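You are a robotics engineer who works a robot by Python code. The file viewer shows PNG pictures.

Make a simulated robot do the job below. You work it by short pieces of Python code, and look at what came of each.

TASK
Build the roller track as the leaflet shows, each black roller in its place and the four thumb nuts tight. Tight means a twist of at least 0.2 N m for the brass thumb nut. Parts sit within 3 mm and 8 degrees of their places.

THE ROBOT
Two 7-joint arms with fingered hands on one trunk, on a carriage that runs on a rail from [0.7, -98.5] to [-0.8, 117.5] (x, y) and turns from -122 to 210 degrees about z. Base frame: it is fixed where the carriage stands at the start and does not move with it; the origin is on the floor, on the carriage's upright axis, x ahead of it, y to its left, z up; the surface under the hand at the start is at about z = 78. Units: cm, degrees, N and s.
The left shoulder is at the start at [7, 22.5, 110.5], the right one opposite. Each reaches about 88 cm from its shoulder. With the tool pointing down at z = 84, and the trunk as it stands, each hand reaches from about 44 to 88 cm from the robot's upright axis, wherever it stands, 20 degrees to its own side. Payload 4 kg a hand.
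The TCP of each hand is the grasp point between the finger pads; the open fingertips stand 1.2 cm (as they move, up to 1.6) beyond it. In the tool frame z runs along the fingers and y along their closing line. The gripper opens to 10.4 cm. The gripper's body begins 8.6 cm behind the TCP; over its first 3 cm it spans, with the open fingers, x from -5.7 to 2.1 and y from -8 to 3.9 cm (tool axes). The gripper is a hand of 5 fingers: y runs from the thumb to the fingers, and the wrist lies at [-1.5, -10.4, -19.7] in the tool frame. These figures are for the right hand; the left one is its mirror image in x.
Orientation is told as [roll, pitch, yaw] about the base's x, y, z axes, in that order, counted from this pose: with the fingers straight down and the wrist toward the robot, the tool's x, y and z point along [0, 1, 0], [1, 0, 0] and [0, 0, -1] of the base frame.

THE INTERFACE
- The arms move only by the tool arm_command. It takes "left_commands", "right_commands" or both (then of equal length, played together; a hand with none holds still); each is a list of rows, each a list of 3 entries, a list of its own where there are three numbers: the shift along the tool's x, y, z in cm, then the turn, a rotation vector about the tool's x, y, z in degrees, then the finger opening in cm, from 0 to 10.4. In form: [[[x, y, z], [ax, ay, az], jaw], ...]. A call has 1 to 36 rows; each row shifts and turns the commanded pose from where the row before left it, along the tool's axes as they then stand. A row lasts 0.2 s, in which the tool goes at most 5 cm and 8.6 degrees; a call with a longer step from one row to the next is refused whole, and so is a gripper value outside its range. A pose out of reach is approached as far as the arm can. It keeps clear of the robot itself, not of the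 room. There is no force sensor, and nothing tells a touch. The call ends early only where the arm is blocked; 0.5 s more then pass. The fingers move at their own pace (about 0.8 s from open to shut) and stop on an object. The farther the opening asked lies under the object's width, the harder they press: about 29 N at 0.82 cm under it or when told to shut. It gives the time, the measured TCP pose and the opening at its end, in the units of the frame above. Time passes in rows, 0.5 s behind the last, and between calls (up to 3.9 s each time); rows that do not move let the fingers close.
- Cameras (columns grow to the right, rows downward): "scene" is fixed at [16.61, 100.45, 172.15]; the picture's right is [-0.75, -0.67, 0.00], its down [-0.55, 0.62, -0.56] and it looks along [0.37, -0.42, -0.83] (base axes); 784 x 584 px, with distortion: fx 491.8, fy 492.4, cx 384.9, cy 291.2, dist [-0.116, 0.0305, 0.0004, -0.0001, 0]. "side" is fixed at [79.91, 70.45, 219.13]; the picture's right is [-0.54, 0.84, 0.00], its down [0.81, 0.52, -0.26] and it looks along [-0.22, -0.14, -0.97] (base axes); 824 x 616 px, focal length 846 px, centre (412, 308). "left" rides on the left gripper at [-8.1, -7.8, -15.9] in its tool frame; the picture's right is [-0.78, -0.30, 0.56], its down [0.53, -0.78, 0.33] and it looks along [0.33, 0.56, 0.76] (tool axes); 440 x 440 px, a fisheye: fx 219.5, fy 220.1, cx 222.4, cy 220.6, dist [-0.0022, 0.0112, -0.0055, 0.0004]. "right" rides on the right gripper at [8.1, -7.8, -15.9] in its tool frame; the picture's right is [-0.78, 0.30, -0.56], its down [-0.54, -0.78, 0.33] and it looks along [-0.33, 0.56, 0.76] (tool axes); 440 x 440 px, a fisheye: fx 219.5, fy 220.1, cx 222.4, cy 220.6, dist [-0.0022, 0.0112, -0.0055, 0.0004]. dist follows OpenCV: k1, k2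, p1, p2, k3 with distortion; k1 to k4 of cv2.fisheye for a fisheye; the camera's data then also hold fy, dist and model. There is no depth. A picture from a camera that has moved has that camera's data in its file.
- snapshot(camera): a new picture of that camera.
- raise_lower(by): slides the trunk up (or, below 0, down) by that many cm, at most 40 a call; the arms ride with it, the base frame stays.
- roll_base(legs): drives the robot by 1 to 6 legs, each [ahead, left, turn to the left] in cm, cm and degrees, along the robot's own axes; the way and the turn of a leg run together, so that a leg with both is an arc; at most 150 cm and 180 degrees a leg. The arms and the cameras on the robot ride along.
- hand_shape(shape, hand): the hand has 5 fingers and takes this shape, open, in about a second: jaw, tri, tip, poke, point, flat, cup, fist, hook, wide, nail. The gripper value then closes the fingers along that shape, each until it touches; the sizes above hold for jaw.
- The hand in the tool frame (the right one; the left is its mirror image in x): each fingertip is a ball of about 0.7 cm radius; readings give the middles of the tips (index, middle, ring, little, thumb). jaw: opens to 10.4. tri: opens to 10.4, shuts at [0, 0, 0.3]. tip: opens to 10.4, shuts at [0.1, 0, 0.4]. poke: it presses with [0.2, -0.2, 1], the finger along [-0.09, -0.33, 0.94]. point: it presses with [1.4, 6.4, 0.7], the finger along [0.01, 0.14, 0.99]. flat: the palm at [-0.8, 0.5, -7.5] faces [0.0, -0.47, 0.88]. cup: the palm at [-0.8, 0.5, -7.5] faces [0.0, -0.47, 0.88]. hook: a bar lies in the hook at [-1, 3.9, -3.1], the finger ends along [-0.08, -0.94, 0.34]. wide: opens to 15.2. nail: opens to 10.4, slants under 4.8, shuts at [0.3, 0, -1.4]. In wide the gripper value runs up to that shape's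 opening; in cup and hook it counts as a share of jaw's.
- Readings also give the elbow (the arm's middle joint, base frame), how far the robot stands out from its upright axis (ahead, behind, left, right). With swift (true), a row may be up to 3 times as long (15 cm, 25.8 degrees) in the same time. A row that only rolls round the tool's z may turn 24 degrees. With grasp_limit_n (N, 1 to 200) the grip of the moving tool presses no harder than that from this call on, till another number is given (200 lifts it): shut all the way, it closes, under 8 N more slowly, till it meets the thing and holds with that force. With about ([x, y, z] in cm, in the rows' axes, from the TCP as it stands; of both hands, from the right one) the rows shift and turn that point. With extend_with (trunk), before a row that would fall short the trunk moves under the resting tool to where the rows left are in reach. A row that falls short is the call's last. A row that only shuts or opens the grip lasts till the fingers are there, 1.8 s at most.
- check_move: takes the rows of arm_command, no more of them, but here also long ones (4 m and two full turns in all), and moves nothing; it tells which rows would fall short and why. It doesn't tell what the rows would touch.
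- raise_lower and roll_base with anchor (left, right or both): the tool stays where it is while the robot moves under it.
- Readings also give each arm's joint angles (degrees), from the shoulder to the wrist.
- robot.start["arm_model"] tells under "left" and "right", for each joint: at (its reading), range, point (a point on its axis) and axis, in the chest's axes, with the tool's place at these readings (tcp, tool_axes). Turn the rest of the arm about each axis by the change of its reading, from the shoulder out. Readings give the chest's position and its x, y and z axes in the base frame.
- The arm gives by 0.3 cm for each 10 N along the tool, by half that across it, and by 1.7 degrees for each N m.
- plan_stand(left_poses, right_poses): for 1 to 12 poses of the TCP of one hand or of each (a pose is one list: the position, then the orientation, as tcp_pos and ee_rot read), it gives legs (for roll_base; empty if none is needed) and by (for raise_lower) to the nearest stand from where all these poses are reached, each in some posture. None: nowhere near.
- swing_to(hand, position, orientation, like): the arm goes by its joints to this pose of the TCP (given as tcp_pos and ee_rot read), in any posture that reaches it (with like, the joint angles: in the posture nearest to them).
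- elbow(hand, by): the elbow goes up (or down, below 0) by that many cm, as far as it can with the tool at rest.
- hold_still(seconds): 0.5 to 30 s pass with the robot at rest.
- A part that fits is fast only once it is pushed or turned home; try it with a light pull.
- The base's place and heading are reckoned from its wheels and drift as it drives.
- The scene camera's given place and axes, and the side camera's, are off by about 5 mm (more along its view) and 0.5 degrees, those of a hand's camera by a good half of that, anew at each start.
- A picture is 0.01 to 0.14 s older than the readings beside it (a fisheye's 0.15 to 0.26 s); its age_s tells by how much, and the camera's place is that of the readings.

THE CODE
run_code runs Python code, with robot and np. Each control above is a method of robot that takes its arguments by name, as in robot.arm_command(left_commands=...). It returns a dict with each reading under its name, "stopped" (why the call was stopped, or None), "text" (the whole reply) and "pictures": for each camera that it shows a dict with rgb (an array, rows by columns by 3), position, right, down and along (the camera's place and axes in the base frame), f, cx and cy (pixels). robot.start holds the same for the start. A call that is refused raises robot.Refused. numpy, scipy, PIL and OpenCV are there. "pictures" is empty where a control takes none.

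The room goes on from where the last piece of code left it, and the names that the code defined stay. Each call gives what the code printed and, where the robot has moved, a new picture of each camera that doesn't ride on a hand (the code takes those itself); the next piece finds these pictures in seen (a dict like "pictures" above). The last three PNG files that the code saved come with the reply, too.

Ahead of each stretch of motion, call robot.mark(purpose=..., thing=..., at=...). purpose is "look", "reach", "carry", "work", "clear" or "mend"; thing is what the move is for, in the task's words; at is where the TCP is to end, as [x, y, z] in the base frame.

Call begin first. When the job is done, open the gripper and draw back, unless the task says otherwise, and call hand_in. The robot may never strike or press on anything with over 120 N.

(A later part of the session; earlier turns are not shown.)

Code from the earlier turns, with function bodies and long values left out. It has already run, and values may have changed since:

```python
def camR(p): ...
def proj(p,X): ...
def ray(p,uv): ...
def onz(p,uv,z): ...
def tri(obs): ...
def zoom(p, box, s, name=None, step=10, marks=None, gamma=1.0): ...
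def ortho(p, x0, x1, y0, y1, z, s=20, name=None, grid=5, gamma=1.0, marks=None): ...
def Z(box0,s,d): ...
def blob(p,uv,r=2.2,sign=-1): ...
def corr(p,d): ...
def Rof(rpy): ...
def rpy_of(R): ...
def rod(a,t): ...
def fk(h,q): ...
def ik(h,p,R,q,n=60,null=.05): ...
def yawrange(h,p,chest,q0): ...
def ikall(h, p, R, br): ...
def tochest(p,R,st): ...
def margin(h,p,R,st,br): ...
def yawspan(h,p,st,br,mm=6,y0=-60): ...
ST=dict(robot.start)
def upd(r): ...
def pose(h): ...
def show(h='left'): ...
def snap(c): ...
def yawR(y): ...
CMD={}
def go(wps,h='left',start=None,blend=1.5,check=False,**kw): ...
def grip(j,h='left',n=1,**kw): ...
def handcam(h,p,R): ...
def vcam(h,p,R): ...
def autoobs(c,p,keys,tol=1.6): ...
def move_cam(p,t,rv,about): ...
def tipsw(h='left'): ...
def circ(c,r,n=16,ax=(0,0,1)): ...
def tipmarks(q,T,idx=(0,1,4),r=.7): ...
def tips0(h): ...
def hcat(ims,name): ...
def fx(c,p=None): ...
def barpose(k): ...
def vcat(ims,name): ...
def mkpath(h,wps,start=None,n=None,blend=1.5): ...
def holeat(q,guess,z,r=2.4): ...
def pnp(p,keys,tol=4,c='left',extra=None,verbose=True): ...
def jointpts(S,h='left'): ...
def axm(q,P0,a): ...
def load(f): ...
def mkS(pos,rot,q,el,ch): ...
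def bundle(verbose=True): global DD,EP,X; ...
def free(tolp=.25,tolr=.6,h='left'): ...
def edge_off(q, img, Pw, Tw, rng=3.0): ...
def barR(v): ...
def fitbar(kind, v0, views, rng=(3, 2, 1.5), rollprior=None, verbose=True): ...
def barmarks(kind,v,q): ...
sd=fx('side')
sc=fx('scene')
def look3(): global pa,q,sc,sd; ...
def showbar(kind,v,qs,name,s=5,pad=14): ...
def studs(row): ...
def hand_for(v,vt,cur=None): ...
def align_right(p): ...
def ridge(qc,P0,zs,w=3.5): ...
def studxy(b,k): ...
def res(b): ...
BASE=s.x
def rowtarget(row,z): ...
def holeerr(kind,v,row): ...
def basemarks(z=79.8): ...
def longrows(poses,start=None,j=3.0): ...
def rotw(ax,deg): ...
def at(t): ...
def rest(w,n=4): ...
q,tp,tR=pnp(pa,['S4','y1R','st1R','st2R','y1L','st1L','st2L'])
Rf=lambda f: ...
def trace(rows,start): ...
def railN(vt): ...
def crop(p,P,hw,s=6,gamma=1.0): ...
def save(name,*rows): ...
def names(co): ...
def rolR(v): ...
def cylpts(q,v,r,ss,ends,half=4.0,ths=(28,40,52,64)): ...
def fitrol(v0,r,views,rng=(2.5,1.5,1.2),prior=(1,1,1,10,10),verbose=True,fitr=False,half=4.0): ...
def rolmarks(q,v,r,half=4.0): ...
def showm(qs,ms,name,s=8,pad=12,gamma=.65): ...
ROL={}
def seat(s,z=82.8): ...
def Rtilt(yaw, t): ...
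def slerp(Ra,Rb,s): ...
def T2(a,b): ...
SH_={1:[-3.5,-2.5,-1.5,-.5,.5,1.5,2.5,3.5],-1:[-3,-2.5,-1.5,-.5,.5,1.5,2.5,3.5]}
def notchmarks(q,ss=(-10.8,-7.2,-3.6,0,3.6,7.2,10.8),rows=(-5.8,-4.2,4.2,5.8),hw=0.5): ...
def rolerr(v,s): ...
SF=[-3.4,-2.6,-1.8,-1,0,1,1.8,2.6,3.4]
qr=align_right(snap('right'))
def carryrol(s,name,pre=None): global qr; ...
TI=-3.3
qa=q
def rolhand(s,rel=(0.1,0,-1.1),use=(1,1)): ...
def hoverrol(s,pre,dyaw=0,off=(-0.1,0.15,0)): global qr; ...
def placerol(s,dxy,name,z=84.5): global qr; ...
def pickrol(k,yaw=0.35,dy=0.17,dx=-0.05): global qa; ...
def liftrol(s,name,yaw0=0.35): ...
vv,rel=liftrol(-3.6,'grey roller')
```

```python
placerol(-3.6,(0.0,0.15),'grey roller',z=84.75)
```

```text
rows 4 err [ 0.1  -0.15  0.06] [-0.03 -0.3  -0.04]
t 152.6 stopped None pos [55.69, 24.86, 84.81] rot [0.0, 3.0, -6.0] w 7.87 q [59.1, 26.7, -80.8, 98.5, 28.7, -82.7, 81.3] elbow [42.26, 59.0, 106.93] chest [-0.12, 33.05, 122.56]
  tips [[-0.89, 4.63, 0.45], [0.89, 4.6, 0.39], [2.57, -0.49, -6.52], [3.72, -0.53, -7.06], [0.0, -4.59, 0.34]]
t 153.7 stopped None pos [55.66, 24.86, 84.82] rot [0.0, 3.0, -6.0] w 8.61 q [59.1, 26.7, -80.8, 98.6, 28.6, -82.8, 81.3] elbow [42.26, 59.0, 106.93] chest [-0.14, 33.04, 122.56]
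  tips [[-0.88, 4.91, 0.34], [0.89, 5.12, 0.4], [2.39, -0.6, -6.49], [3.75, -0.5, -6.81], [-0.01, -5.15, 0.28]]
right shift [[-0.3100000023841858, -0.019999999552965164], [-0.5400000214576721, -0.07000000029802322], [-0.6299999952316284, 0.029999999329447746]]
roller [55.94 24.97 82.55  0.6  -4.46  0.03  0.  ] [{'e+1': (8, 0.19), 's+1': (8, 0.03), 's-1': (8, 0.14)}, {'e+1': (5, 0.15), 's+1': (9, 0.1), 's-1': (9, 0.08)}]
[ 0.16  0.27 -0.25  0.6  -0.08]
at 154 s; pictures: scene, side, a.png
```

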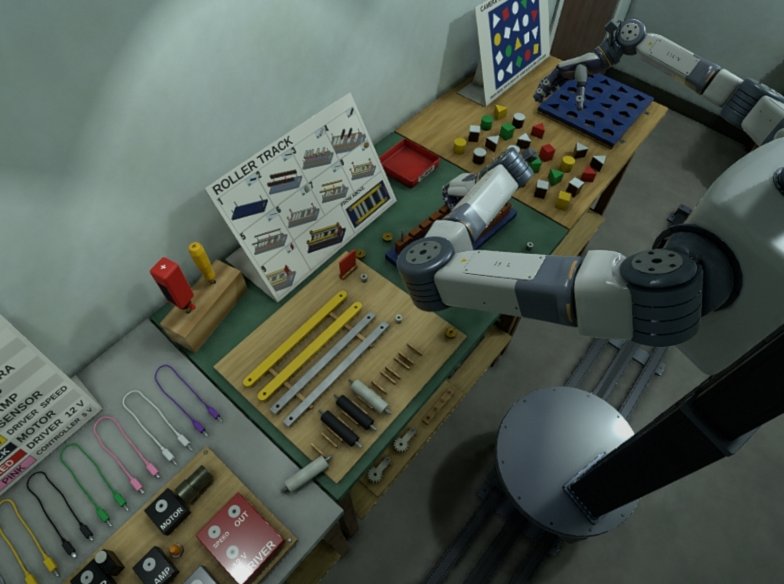

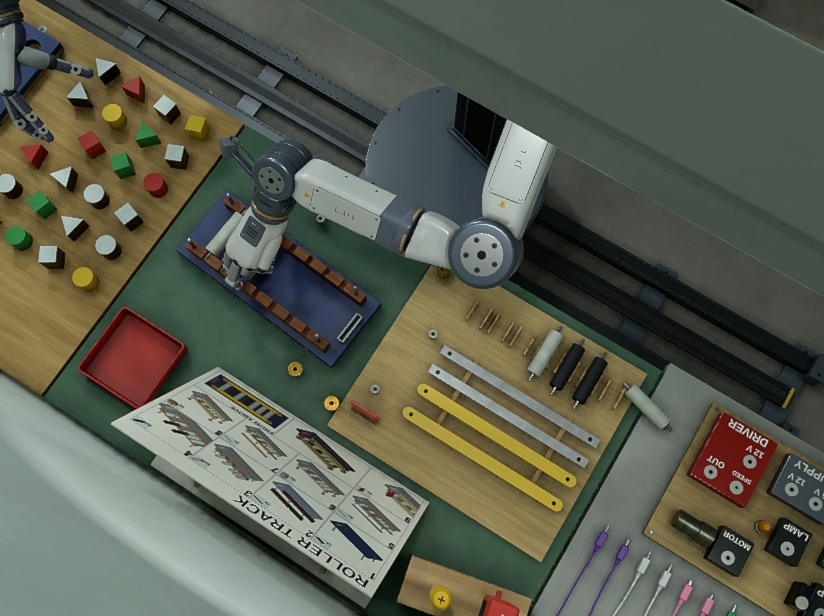

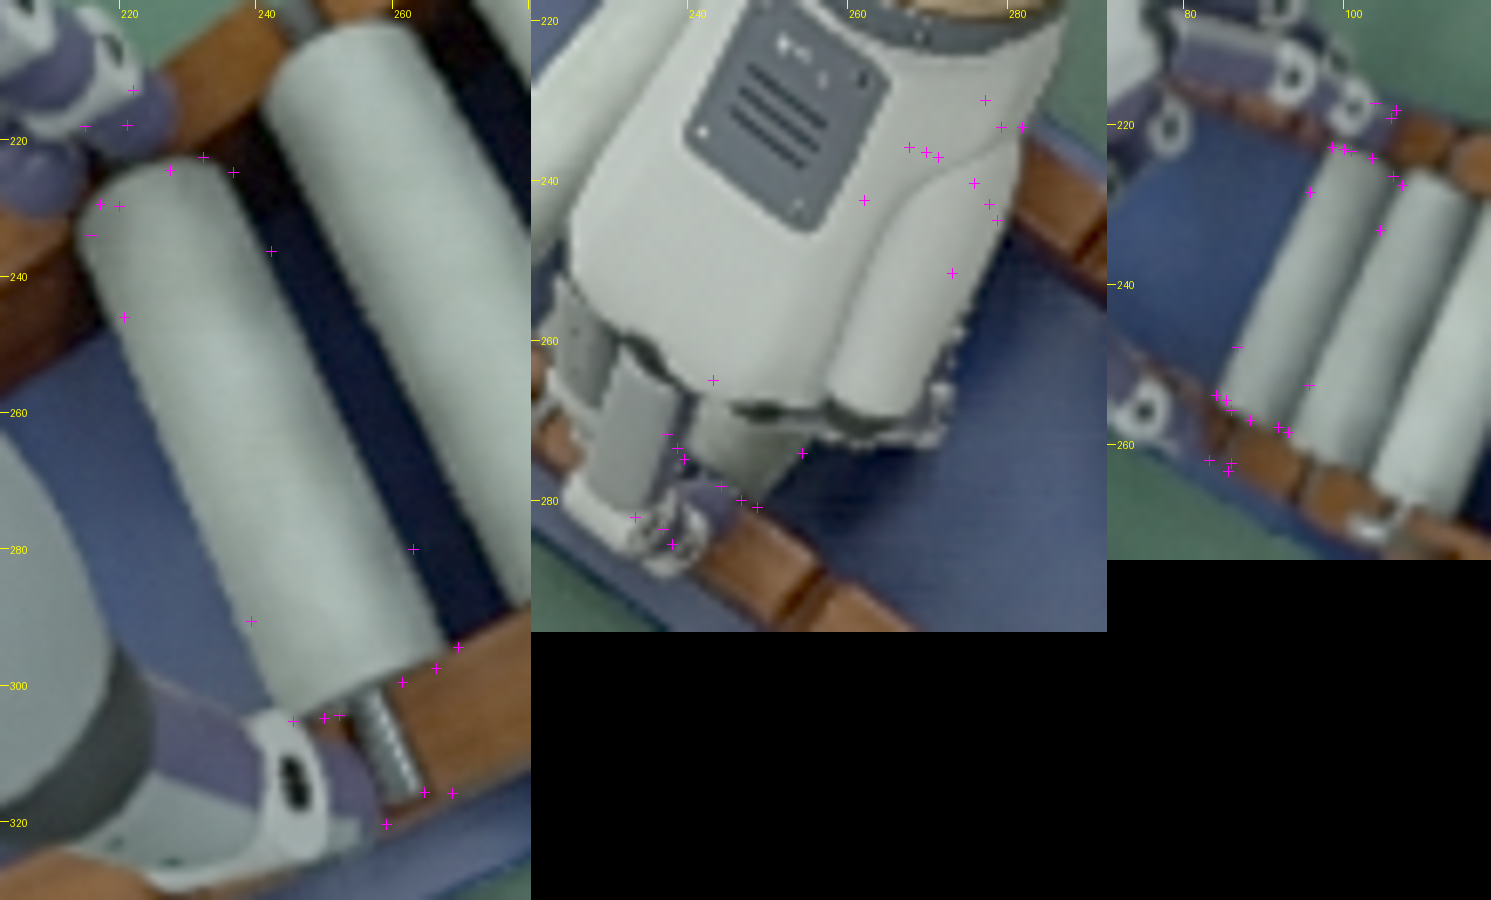

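```python
vd=pickrol('g4',dy=0.13)
ok=abs(vd[1]-pose('left')[0][1])<0.3 and pose('left')[0][2]<80.95
if ok:
    vv,rel=liftrol(3.6,'grey roller')
    if ST['left_grip_width']>7.4 and abs(rel[1])<0.3:
        pc,Rc=CMD['left']
        v_=hoverrol(3.6,[(pc+[2,-5,6],Rc,None,4),([54.5,45,90.8],Rtilt(-4,TI),None,4.6)],dyaw=1.0,off=(-0.15,0.2,0))
```

```text
rows 19 err [-0.03 -0.15  0.28] [-0.1  -0.1  -0.24]
t 157.7 stopped None pos [42.97, 73.91, 80.91] rot [-0.1, 3.2, 0.1] w 8.83 q [46.4, 102.8, -99.6, 117.6, 9.5, -23.7, 91.3] elbow [16.98, 86.46, 125.93] chest [-0.35, 33.01, 122.43]
  tips [[-0.92, 5.18, 0.47], [0.88, 5.09, 0.37], [2.47, -0.74, -5.51], [3.66, -0.86, -6.22], [-0.07, -5.27, 0.34]]
t 158.4 stopped None pos [43.0, 73.89, 80.86] rot [-0.1, 3.2, 0.1] w 7.79 q [46.5, 102.7, -99.6, 117.6, 9.4, -23.7, 91.4] elbow [16.98, 86.46, 125.93] chest [-0.35, 32.99, 122.44]
  tips [[-0.9, 4.67, 0.36], [0.86, 4.57, 0.37], [2.47, -0.74, -5.51], [3.66, -0.86, -6.22], [0.0, -4.88, 0.28]]
[[47.64 73.   80.24]
 [47.54 74.76 80.23]
 [38.11 73.88 80.85]]
roller [43.12 73.86 79.76 -0.02  0.22 -0.    0.  ] [{'e+1': (8, 0.07), 's+1': (5, 0.14), 's-1': (8, 0.08)}]
rel [ 0.12 -0.03 -1.1 ]
rows 6 err [ 0.   -0.2   0.12] [-0.2  -0.1  -0.24]
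t 160.0 stopped None pos [43.0, 73.86, 83.35] rot [-0.2, 3.2, 0.1] w 7.79 q [43.7, 106.3, -94.3, 120.7, 16.2, -23.8, 85.6] elbow [15.67, 86.26, 127.73] chest [-0.34, 33.01, 122.43]
  tips [[-0.9, 4.67, 0.36], [0.92, 4.68, 0.47], [2.45, -0.38, -6.54], [3.76, -0.57, -6.99], [-0.02, -4.56, 0.33]]
roller [43.04 73.99 82.35 -0.07  0.54  0.   -0.  ] [{'e+1': (8, 0.23), 's+1': (8, 0.17), 's-1': (8, 0.13)}]
rel [ 0.04  0.13 -1.  ]
rows 15 err [ 0.2  -0.18  0.03] [ 0.02  0.2  -0.12]
t 163.1 stopped None pos [56.36, 31.91, 85.73] rot [0.0, 3.5, -5.5] w 7.79 q [54.3, 37.4, -74.3, 106.2, 28.8, -82.1, 76.3] elbow [39.54, 65.25, 106.44] chest [-0.33, 33.07, 122.62]
  tips [[-0.91, 4.56, 0.36], [0.92, 4.68, 0.47], [2.52, -0.42, -6.59], [3.76, -0.57, -6.99], [0.02, -4.53, 0.3]]
right shift [[-0.4399999976158142, -0.12999999523162842], [-0.6600000262260437, -0.029999999329447746], [-0.7200000286102295, 0.009999999776482582]]
roller [56.28 31.97 84.94 -2.82 -4.24 -0.   -0.  ] [{'e+1': (8, 0.19), 's+1': (8, 0.09), 's-1': (8, 0.14)}, {'e+1': (8, 0.31), 'e-1': (8, 0.24), 's+1': (9, 0.21), 's-1': (9, 0.33)}]
err [-0.04  0.08  2.14 -2.82  0.15] rel [-0.08  0.06 -0.79]
at 163 s; pictures: scene, side, b.png, a.png
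```

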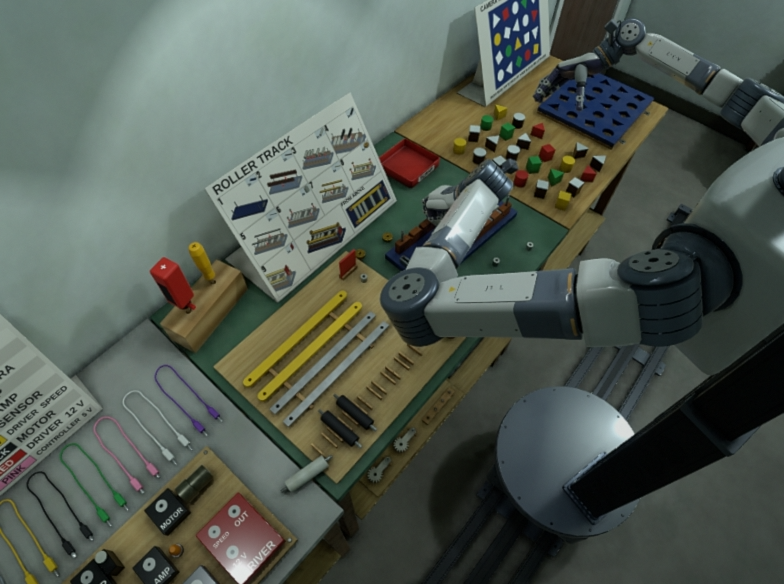

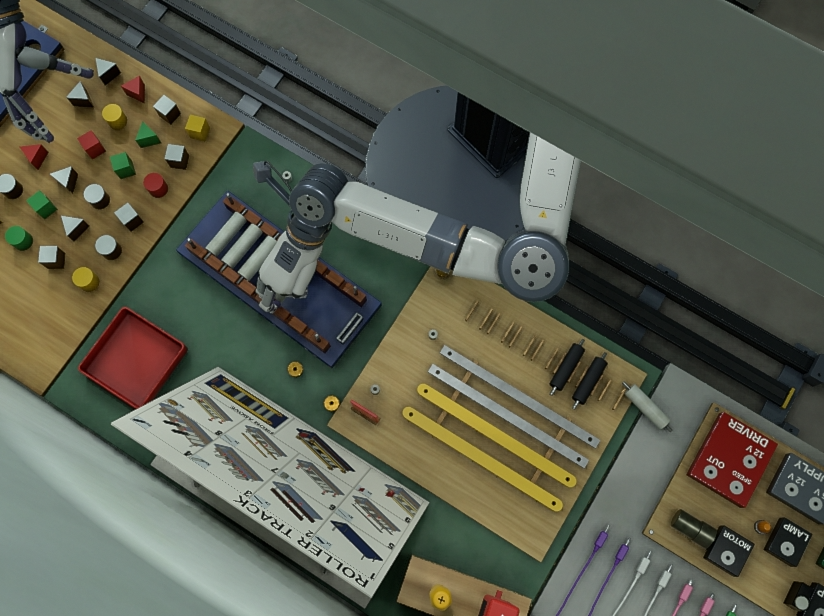

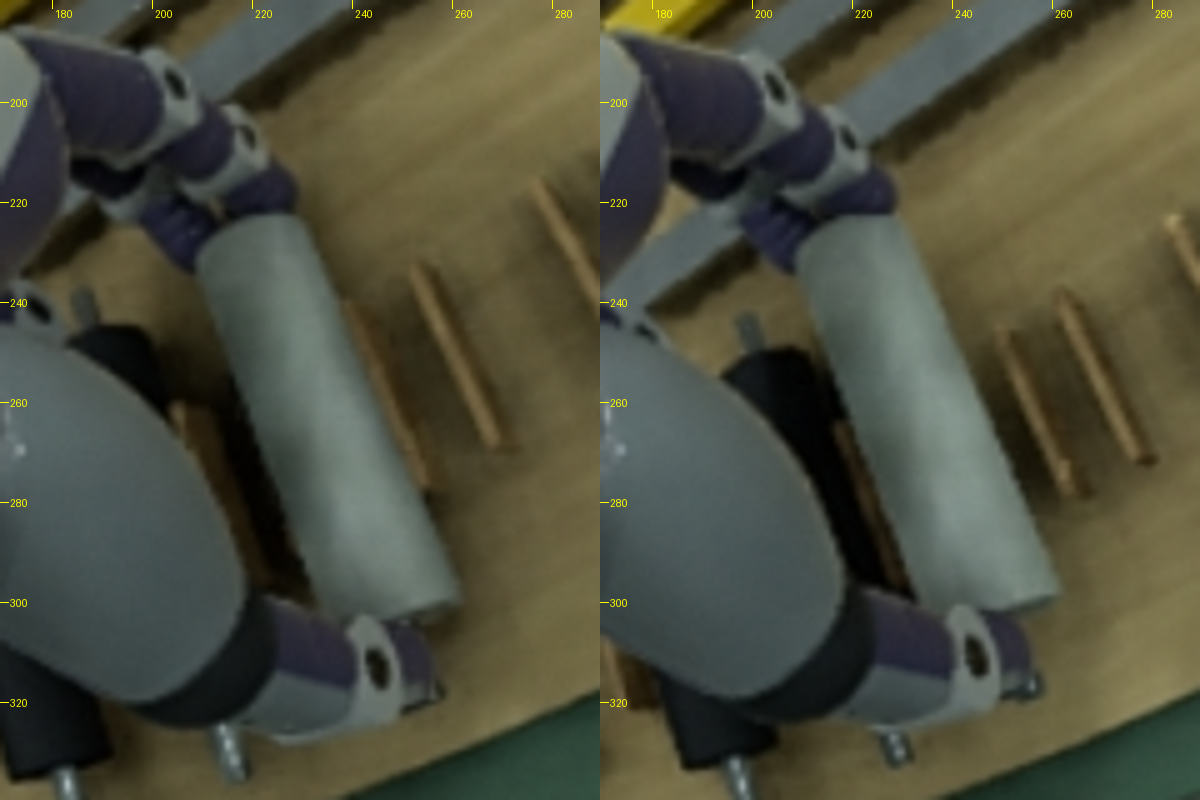

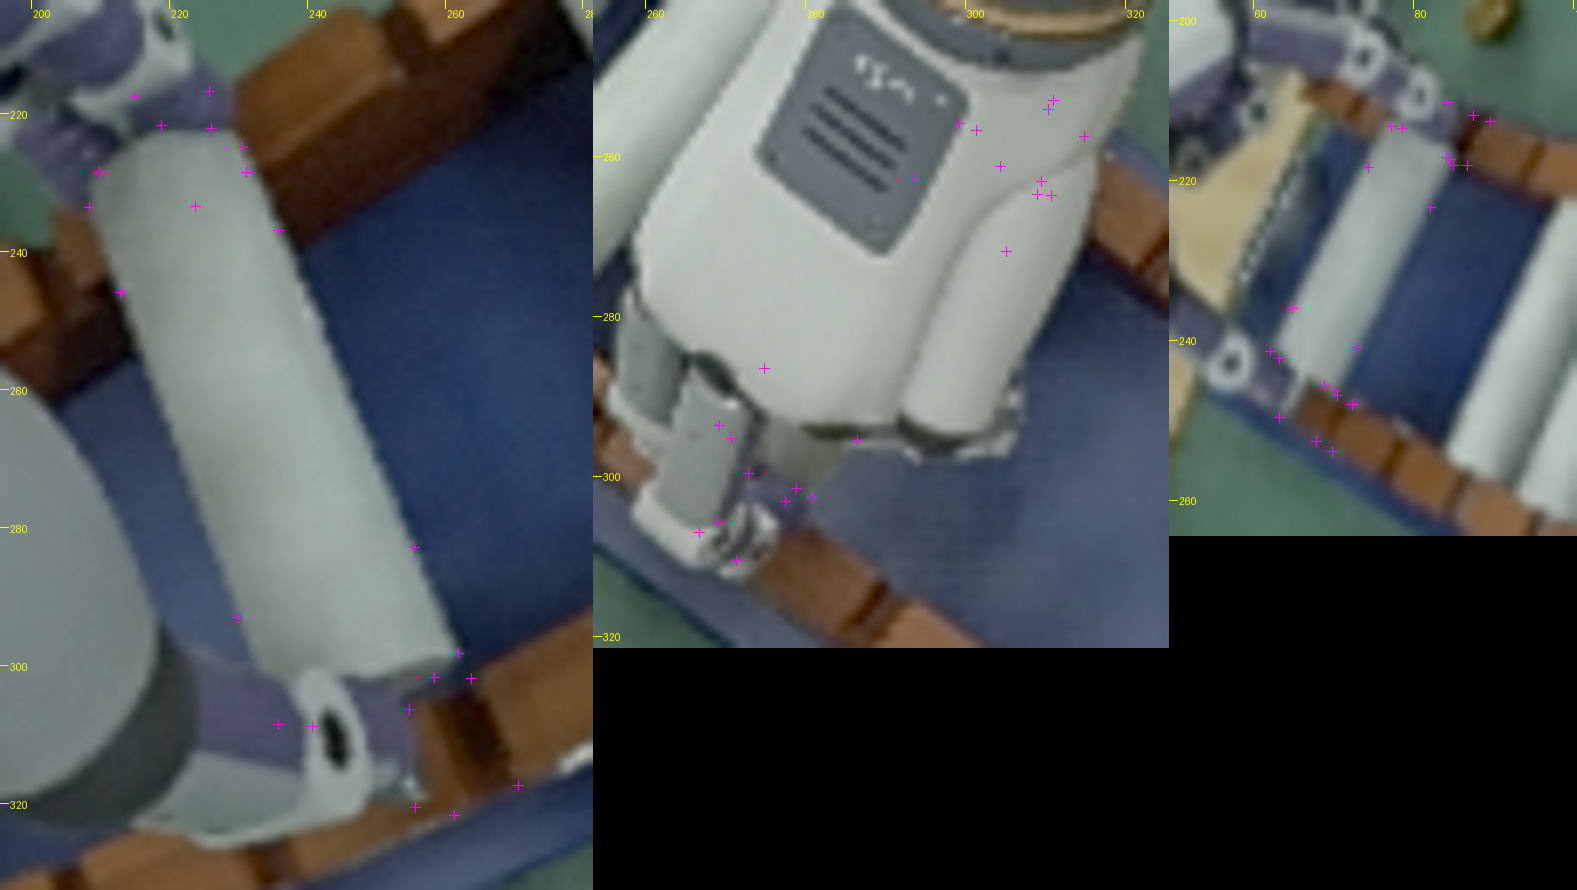

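```python
placerol(3.6,(-0.02,-0.05),'grey roller',z=84.75)
ROL['g0']=fitrol([41.6,92.75,79.55,-4,76.5],1.2,[(sd,SF,(1,-1)),(sc,SF,(1,-1))],rng=(3,2,1.5,1.2),fitr=True)
for yw in (76.4,-103.6):
    print(yw,robot.check_move(left_commands=longrows([([54,40,90],Rtilt(0,TI)),([47,65,90],Rtilt(yw*.4,TI)),([43,85,88],Rtilt(yw*.8,TI)),([41.6,92.8,85],Rtilt(yw,TI)),([41.6,92.8,80.4],Rtilt(yw,TI))],j=8.9))['text'])
hcat([ortho(sd,32,54,82,104,79,s=36,grid=2),ortho(sc,32,54,82,104,79,s=36,grid=2)],'b.png')
```

```text
rows 4 err [ 0.13 -0.29  0.11] [ 0.    0.   -0.12]
t 164.2 stopped None pos [56.27, 31.75, 84.86] rot [0.0, 3.3, -5.5] w 7.78 q [53.5, 37.0, -74.6, 105.4, 27.8, -81.2, 76.5] elbow [39.6, 65.32, 106.4] chest [-0.36, 33.05, 122.62]
  tips [[-0.91, 4.56, 0.36], [0.93, 4.55, 0.37], [2.52, -0.42, -6.59], [3.76, -0.57, -6.99], [0.02, -4.53, 0.3]]
t 165.4 stopped None pos [56.19, 31.99, 84.83] rot [0.0, 3.2, -5.5] w 8.63 q [53.5, 37.1, -74.6, 105.5, 27.7, -81.3, 76.6] elbow [39.27, 65.5, 106.18] chest [-0.38, 33.05, 122.62]
  tips [[-0.86, 4.97, 0.43], [0.9, 5.12, 0.46], [2.52, -0.42, -6.59], [3.76, -0.57, -6.99], [-0.01, -5.13, 0.29]]
right shift [[-0.28999999165534973, -0.05999999865889549], [-0.49000000953674316, -0.15000000596046448], [-0.5699999928474426, -0.009999999776482582]]
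roller [56.32 31.99 82.75  0.86 -4.55  0.02  0.  ] [{'e+1': (8, 0.18), 's+1': (8, 0.06), 's-1': (8, 0.09)}, {'e+1': (8, 0.23), 'e-1': (8, 0.42), 's+1': (9, 0.07), 's-1': (9, 0.08)}]
[ 0.    0.1  -0.05  0.86 -0.17]
roller [41.63 92.74 79.66 -5.99 76.54 -0.06  0.06] [{'e+1': (8, 0.11), 's+1': (9, 0.42), 's-1': (9, 0.15)}, {'e+1': (8, 0.12), 'e-1': (8, 0.12), 's+1': (9, 0.1), 's-1': (9, 0.24)}]
76.4 every row is in reach
left fingertips at the last pose, as now bent (base frame): [[43.5, 97.3, 79.8], [41.7, 97.8, 79.8], [39.0, 93.2, 87.1], [37.8, 93.3, 87.5], [40.2, 87.7, 80.5]]
-103.6 every row is in reach
left fingertips at the last pose, as now bent (base frame): [[39.4, 88.1, 79.8], [41.1, 87.6, 79.8], [43.9, 92.1, 87.1], [45.1, 92.0, 87.5], [42.6, 97.7, 80.5]]
at 165 s; pictures: scene, side, a.png, b.png
```

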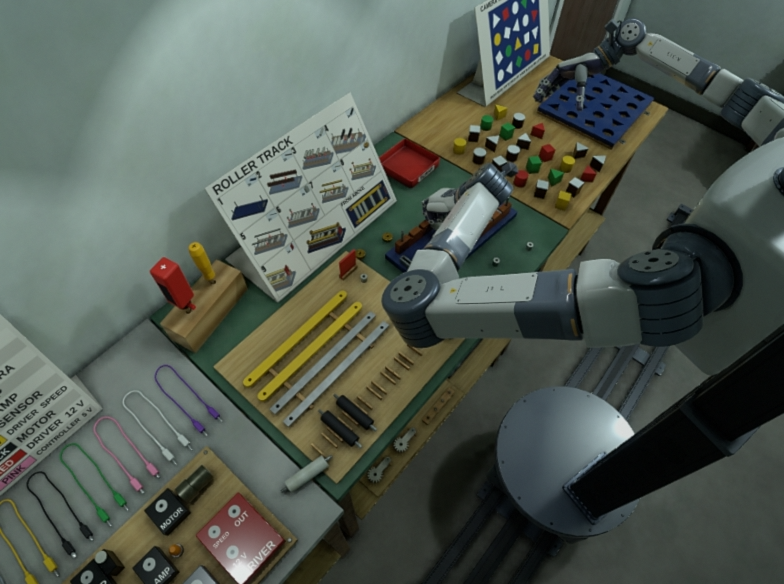

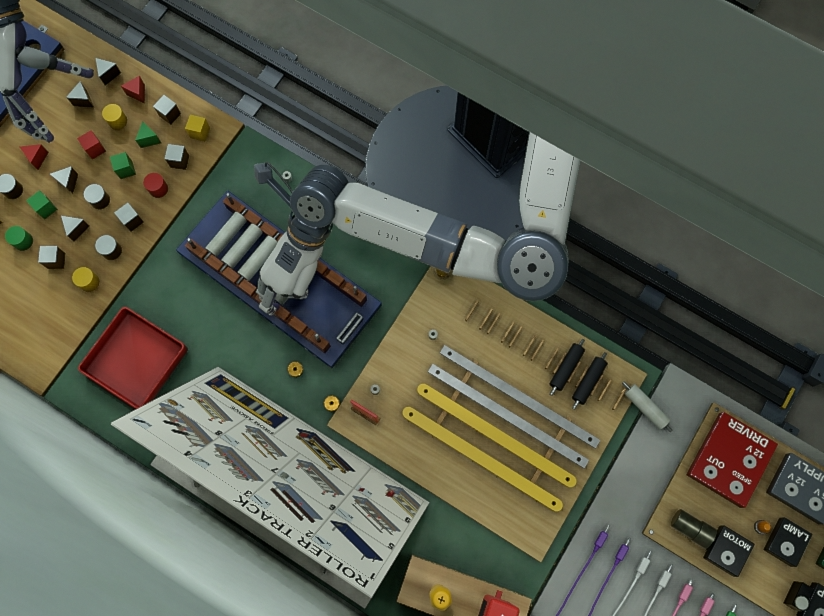

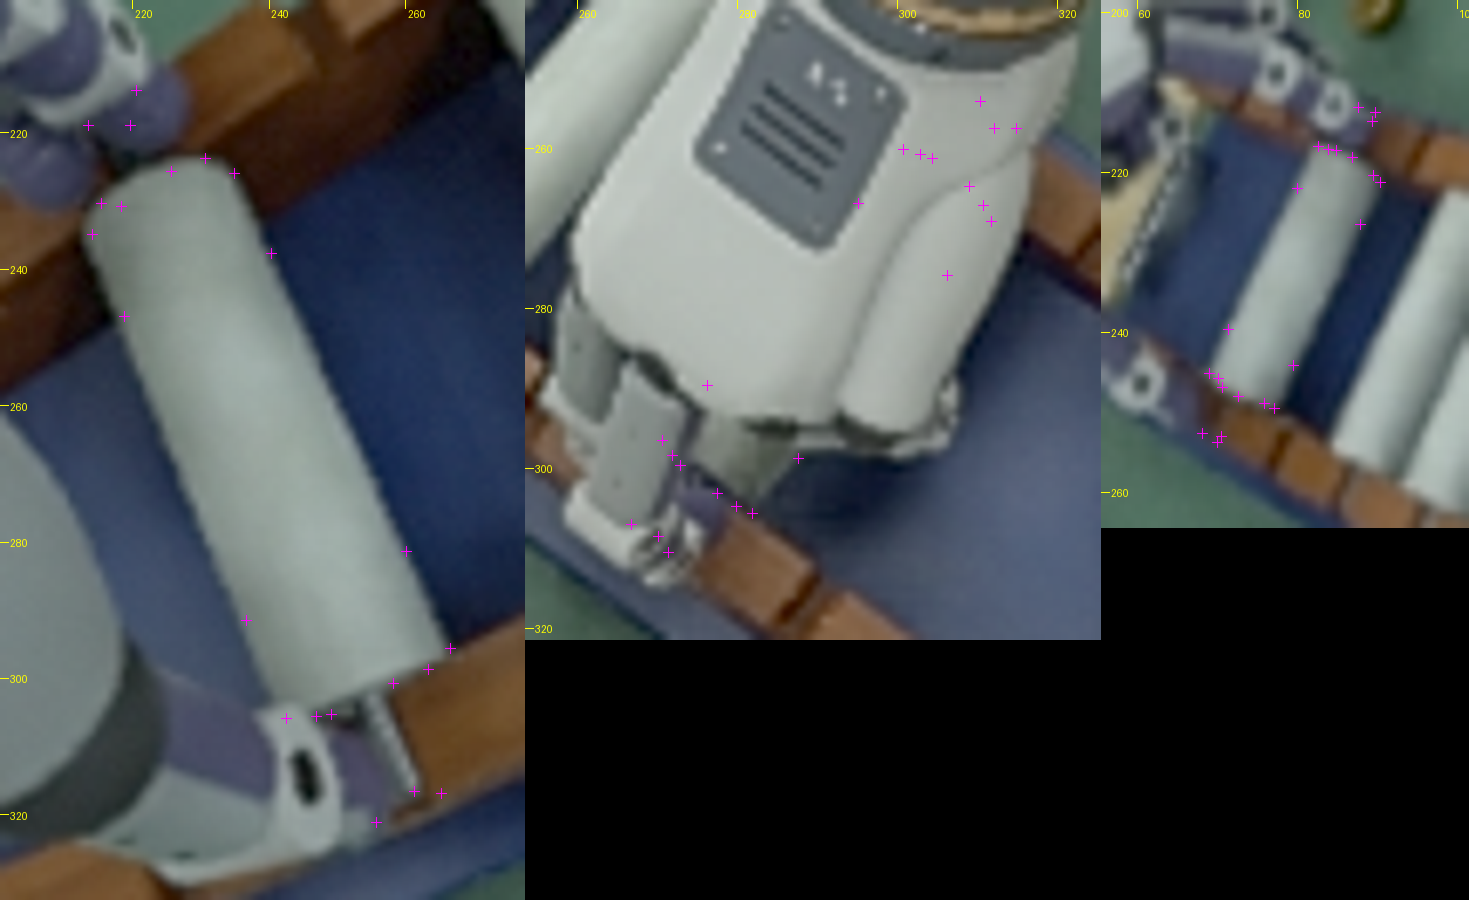

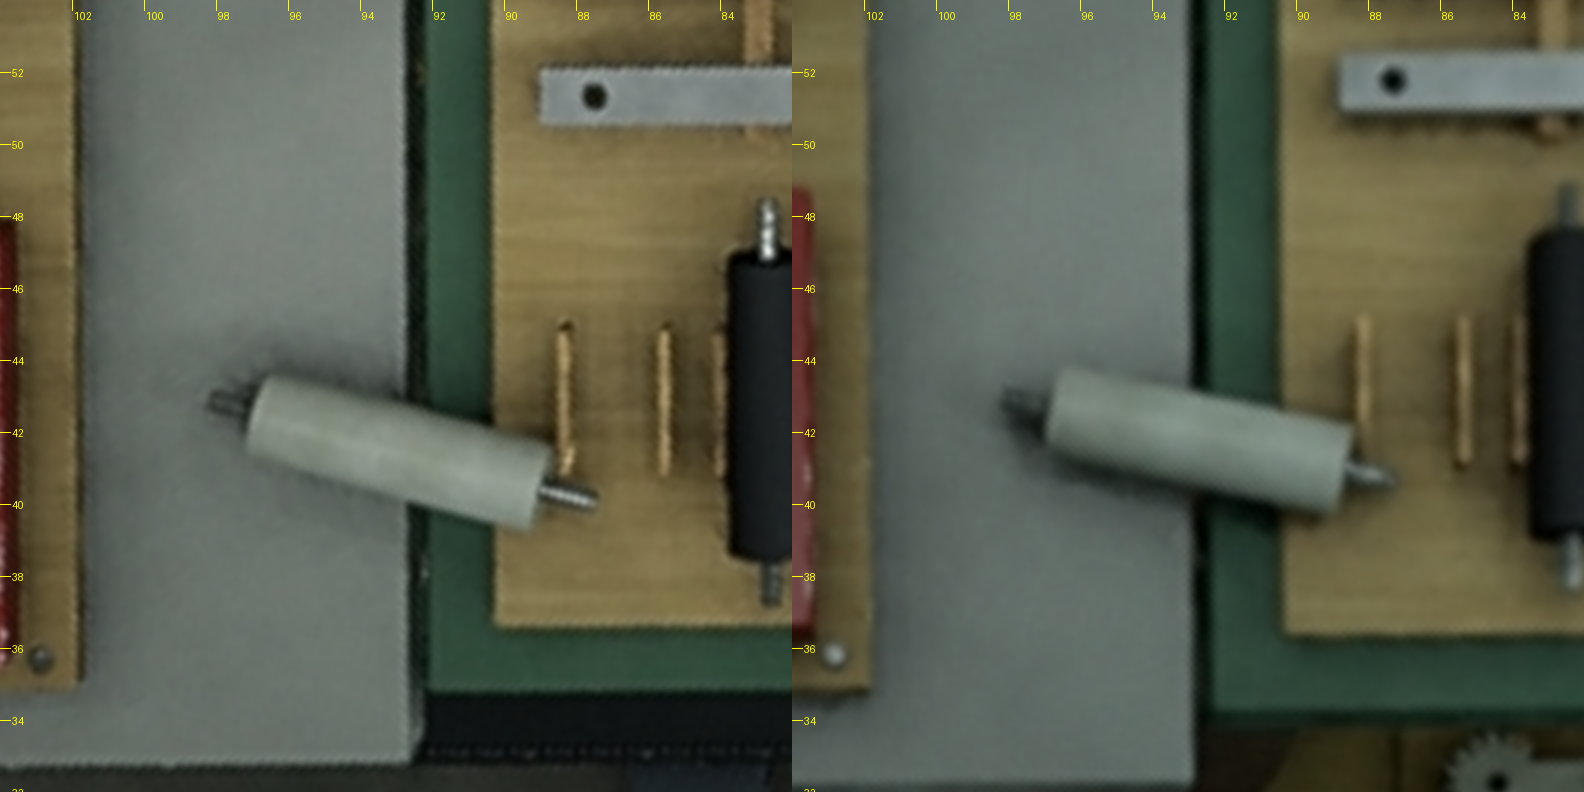

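```python
g0=np.array([41.62,92.74,79.55,-4.8,76.5]); up=rolR(g0)[:,2]; Rs=Rtilt(76.5,TI-4.8)
robot.mark(purpose='reach',thing='grey roller',at=(g0[:3]+0.9*up).round(1).tolist())
pc,Rc=CMD['left']; w=(g0[:3]+2.9*up,Rs,None,1.8)
wps=[(pc+[0,0,2.0],Rc,None,2.0),(seat(8,89.8),Rc,None,4),([52,50,90],Rtilt(8,TI),None,4.7),(g0[:3]+[0.3,-2,6],Rs,None,4.5),w]+rest(w,3)
go(wps,start=CMD['left'],check=True)
go(wps,start=CMD['left'])
look3(); print(tipsw()[[0,1,4]].round(2))
vd=fitrol(g0,1.2,[(q,SH_,(1,-1))],prior=(.5,.5,.06,.4,3),fitr=True)
zoom(q,(150,170,330,350),5,'b.png',step=50,marks=np.vstack([rolmarks(q,vd,1.2)]+[proj(q,tipsw()[[0,1,4]])]))
print(rolR(vd).T@(vd[:3]-pose('left')[0]))
```

```text
20 every row is in reach
left fingertips at the last pose, as now bent (base frame): [[43.7, 97.4, 81.5], [41.9, 97.9, 81.4], [39.3, 93.9, 89.1], [38.1, 94.1, 89.6], [40.5, 87.9, 83.0]]
rows 20 err [ 0.07 -0.07  0.16] [-0.1   0.02  0.1 ]
t 169.6 stopped None pos [41.75, 92.91, 82.6] rot [0.0, 8.2, 76.6] w 8.82 q [36.4, 103.9, -86.4, 98.3, 55.0, -45.0, 114.8] elbow [17.64, 86.19, 127.88] chest [-0.24, 33.15, 122.71]
  tips [[-0.87, 5.0, 0.32], [0.91, 5.25, 0.44], [2.49, -0.68, -5.46], [3.59, -0.94, -6.21], [0.02, -5.24, 0.33]]
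[[43.73 97.48 81.57]
 [42.05 98.11 81.42]
 [40.52 87.82 83.02]]
roller [41.45 92.74 79.55 -4.81 76.24 -0.02 -0.01] [{'e+1': (7, 0.1), 'e-1': (6, 0.26), 's+1': (7, 0.08), 's-1': (8, 0.07)}]
[ 0.02  0.25 -3.06]
at 170 s; pictures: scene, side, b.png
```

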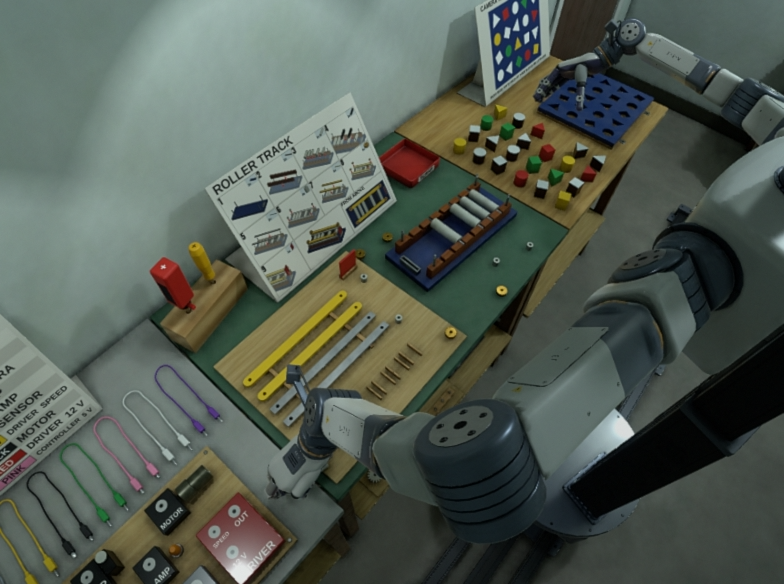

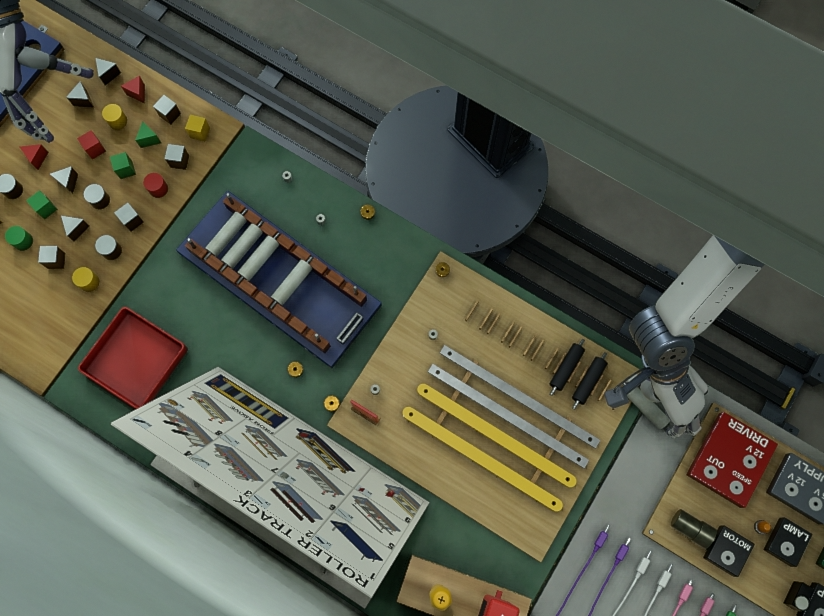

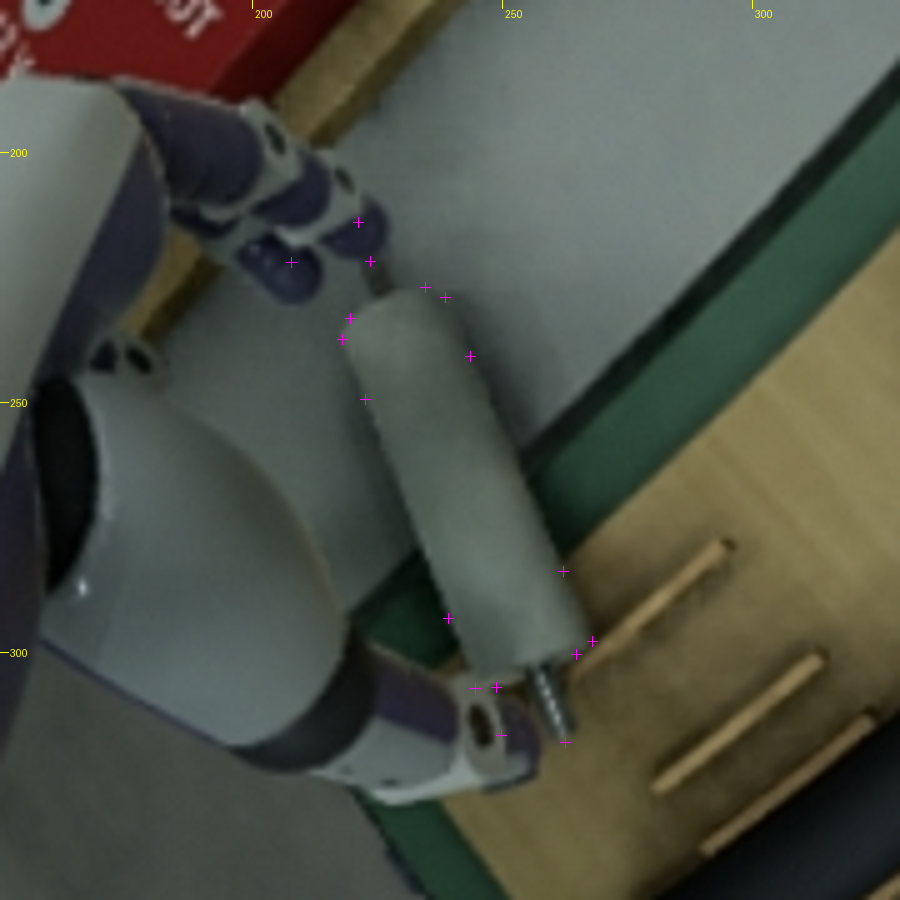

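```python
pc,Rc=CMD['left']; Rr=rolR(vd); p1_=pc+0.2*Rr[:,1]; Rs=Rtilt(76.3,TI-4.8)
go([(p1_-0.7*up,Rs,None,0.6),(p1_-2.12*up,Rs,None,0.6)],start=CMD['left'])
grip(0,grasp_limit_n=12); print(tipsw()[[0,1,4]].round(2))
look3(); qa=q
vd2=fitrol(vd,1.2,[(q,SH_,(1,))],prior=(.5,.5,.05,.3,3)); print('rel',rolR(vd2).T@(vd2[:3]-pose('left')[0]))
zoom(q,(150,170,330,350),4,'b.png',step=50,marks=np.vstack([rolmarks(q,vd2,1.2)]+[proj(q,tipsw()[[0,1,4]])]))
```

```text
rows 6 err [ 0.02 -0.2   0.27] [ 0.  -0.   0.2]
t 171.1 stopped None pos [41.46, 92.65, 80.6] rot [0.0, 8.1, 76.5] w 8.81 q [35.5, 101.6, -88.0, 96.9, 52.3, -43.7, 118.0] elbow [18.46, 86.1, 126.58] chest [-0.25, 33.14, 122.71]
  tips [[-0.87, 5.0, 0.32], [0.91, 5.25, 0.44], [2.49, -0.68, -5.46], [3.59, -0.94, -6.21], [0.02, -5.24, 0.33]]
t 171.8 stopped None pos [41.45, 92.65, 80.59] rot [0.1, 8.2, 76.6] w 7.96 q [35.5, 101.6, -88.0, 96.9, 52.4, -43.7, 118.0] elbow [18.46, 86.1, 126.58] chest [-0.24, 33.14, 122.71]
  tips [[-0.85, 5.0, 0.44], [0.83, 4.65, 0.44], [2.49, -0.68, -5.46], [3.59, -0.94, -6.21], [0.0, -4.89, 0.16]]
[[43.41 97.21 79.44]
 [41.69 97.26 79.49]
 [40.32 87.92 81.13]]
roller [41.41 92.58 79.55 -4.82 78.11  0.   -0.  ] [{'e+1': (8, 0.14), 's+1': (8, 0.15), 's-1': (8, 0.08)}]
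rel [ 0.01  0.02 -1.04]
at 172 s; pictures: scene, side, b.png
```

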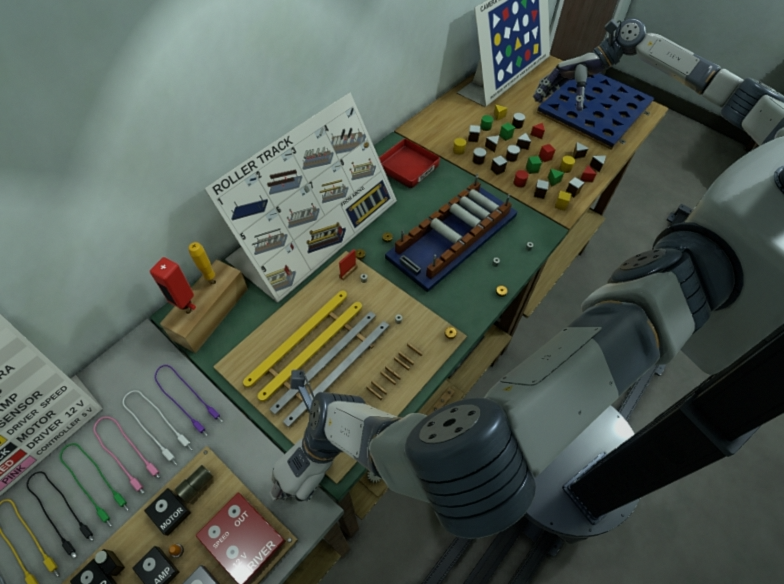

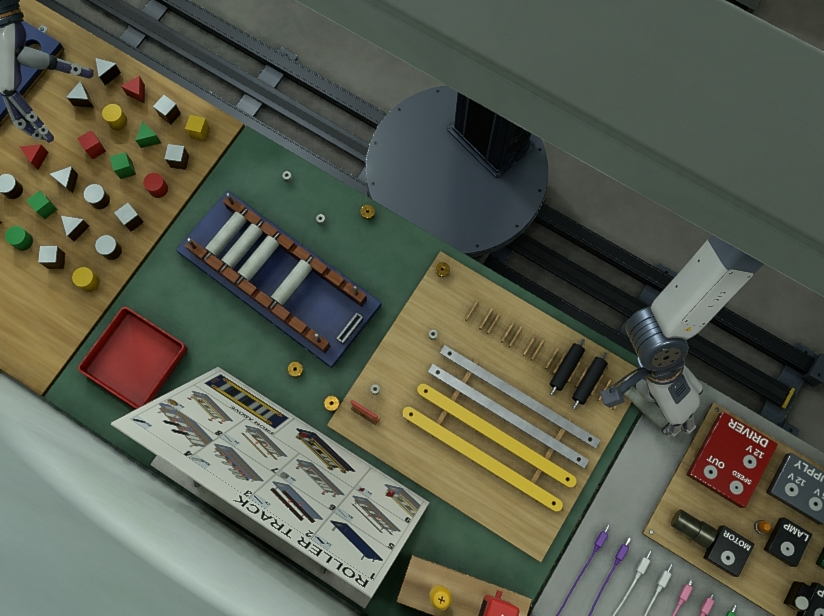

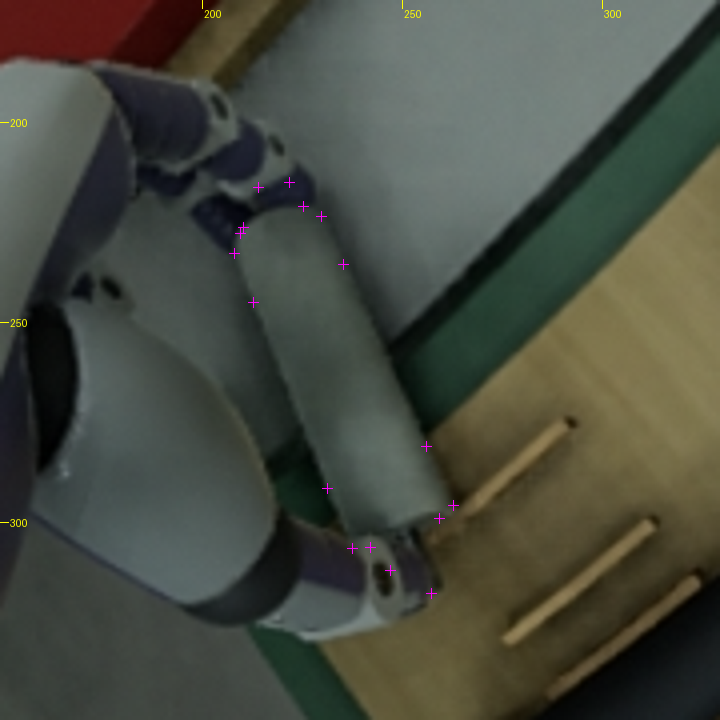

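```python
pc,Rc=CMD['left']; robot.mark(purpose='carry',thing='grey roller',at=seat(10.8,84.85).round(1).tolist())
go([(pc+[0,0,0.4],Rc,None,0.2),(pc+[0,0,2.6],Rc,None,1.2)],start=CMD['left'])
look3()
vv=fitrol(np.r_[pose('left')[0]-1.02*up,-4.8,77.5],1.2,[(q,SH_,(1,))],prior=(.3,.3,.08,.7,2)); rel=rolR(vv).T@(vv[:3]-pose('left')[0]); print('rel',rel)
hcat([zoom(c_,(170,180,290,340),5,step=20,marks=None) for c_ in (qa,q)],'b.png')
if ST['left_grip_width']>7.4 and abs(rel[1])<0.3:
    pc,Rc=CMD['left']
    v_=hoverrol(10.8,[(pc+[1,-4,4],Rtilt(68,TI-4),None,4),([55.5,48,90.8],Rtilt(-4,TI),None,4.6)],dyaw=1.0,off=(-0.15,0.2,0))
```

```text
rows 6 err [-0.11 -0.14  0.29] [0.02 0.1  0.29]
t 173.4 stopped None pos [41.33, 92.71, 83.22] rot [0.1, 8.1, 76.6] w 7.82 q [36.1, 104.8, -85.8, 99.6, 55.0, -45.5, 115.0] elbow [17.03, 86.25, 128.43] chest [-0.24, 33.16, 122.71]
  tips [[-0.9, 4.7, 0.35], [0.83, 4.65, 0.44], [2.46, -0.64, -6.51], [3.69, -0.6, -6.98], [-0.04, -4.54, 0.28]]
roller [41.59 92.51 82.2  -4.8  78.59  0.   -0.  ] [{'e+1': (8, 0.41), 's+1': (7, 0.14), 's-1': (6, 0.17)}]
rel [-0.06 -0.29 -1.02]
rows 18 err [ 0.05 -0.12 -0.1 ] [-0.2   0.02  0.29]
t 177.3 stopped None pos [56.76, 39.15, 85.6] rot [-0.2, 3.3, -5.1] w 7.82 q [50.4, 48.7, -70.4, 111.2, 30.4, -76.7, 72.5] elbow [36.78, 71.68, 107.2] chest [-0.25, 33.09, 122.3]
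  tips [[-0.9, 4.7, 0.35], [0.83, 4.65, 0.44], [2.47, -0.38, -6.48], [3.74, -0.48, -7.21], [0.05, -4.49, 0.33]]
right shift [[-0.550000011920929, 0.03999999910593033], [-0.6200000047683716, -0.029999999329447746], [-0.6700000166893005, 0.05000000074505806]]
roller [56.86 39.02 84.57 -0.63 -3.28  0.    0.  ] [{'e+1': (8, 0.19), 's+1': (8, 0.12), 's-1': (8, 0.09)}, {'e+1': (8, 0.27), 'e-1': (8, 0.23), 's+1': (9, 0.12), 's-1': (8, 0.05)}]
err [ 0.   -0.05  1.77 -0.63  1.1 ] rel [ 0.1  -0.13 -1.03]
at 177 s; pictures: scene, side, b.png, a.png
```

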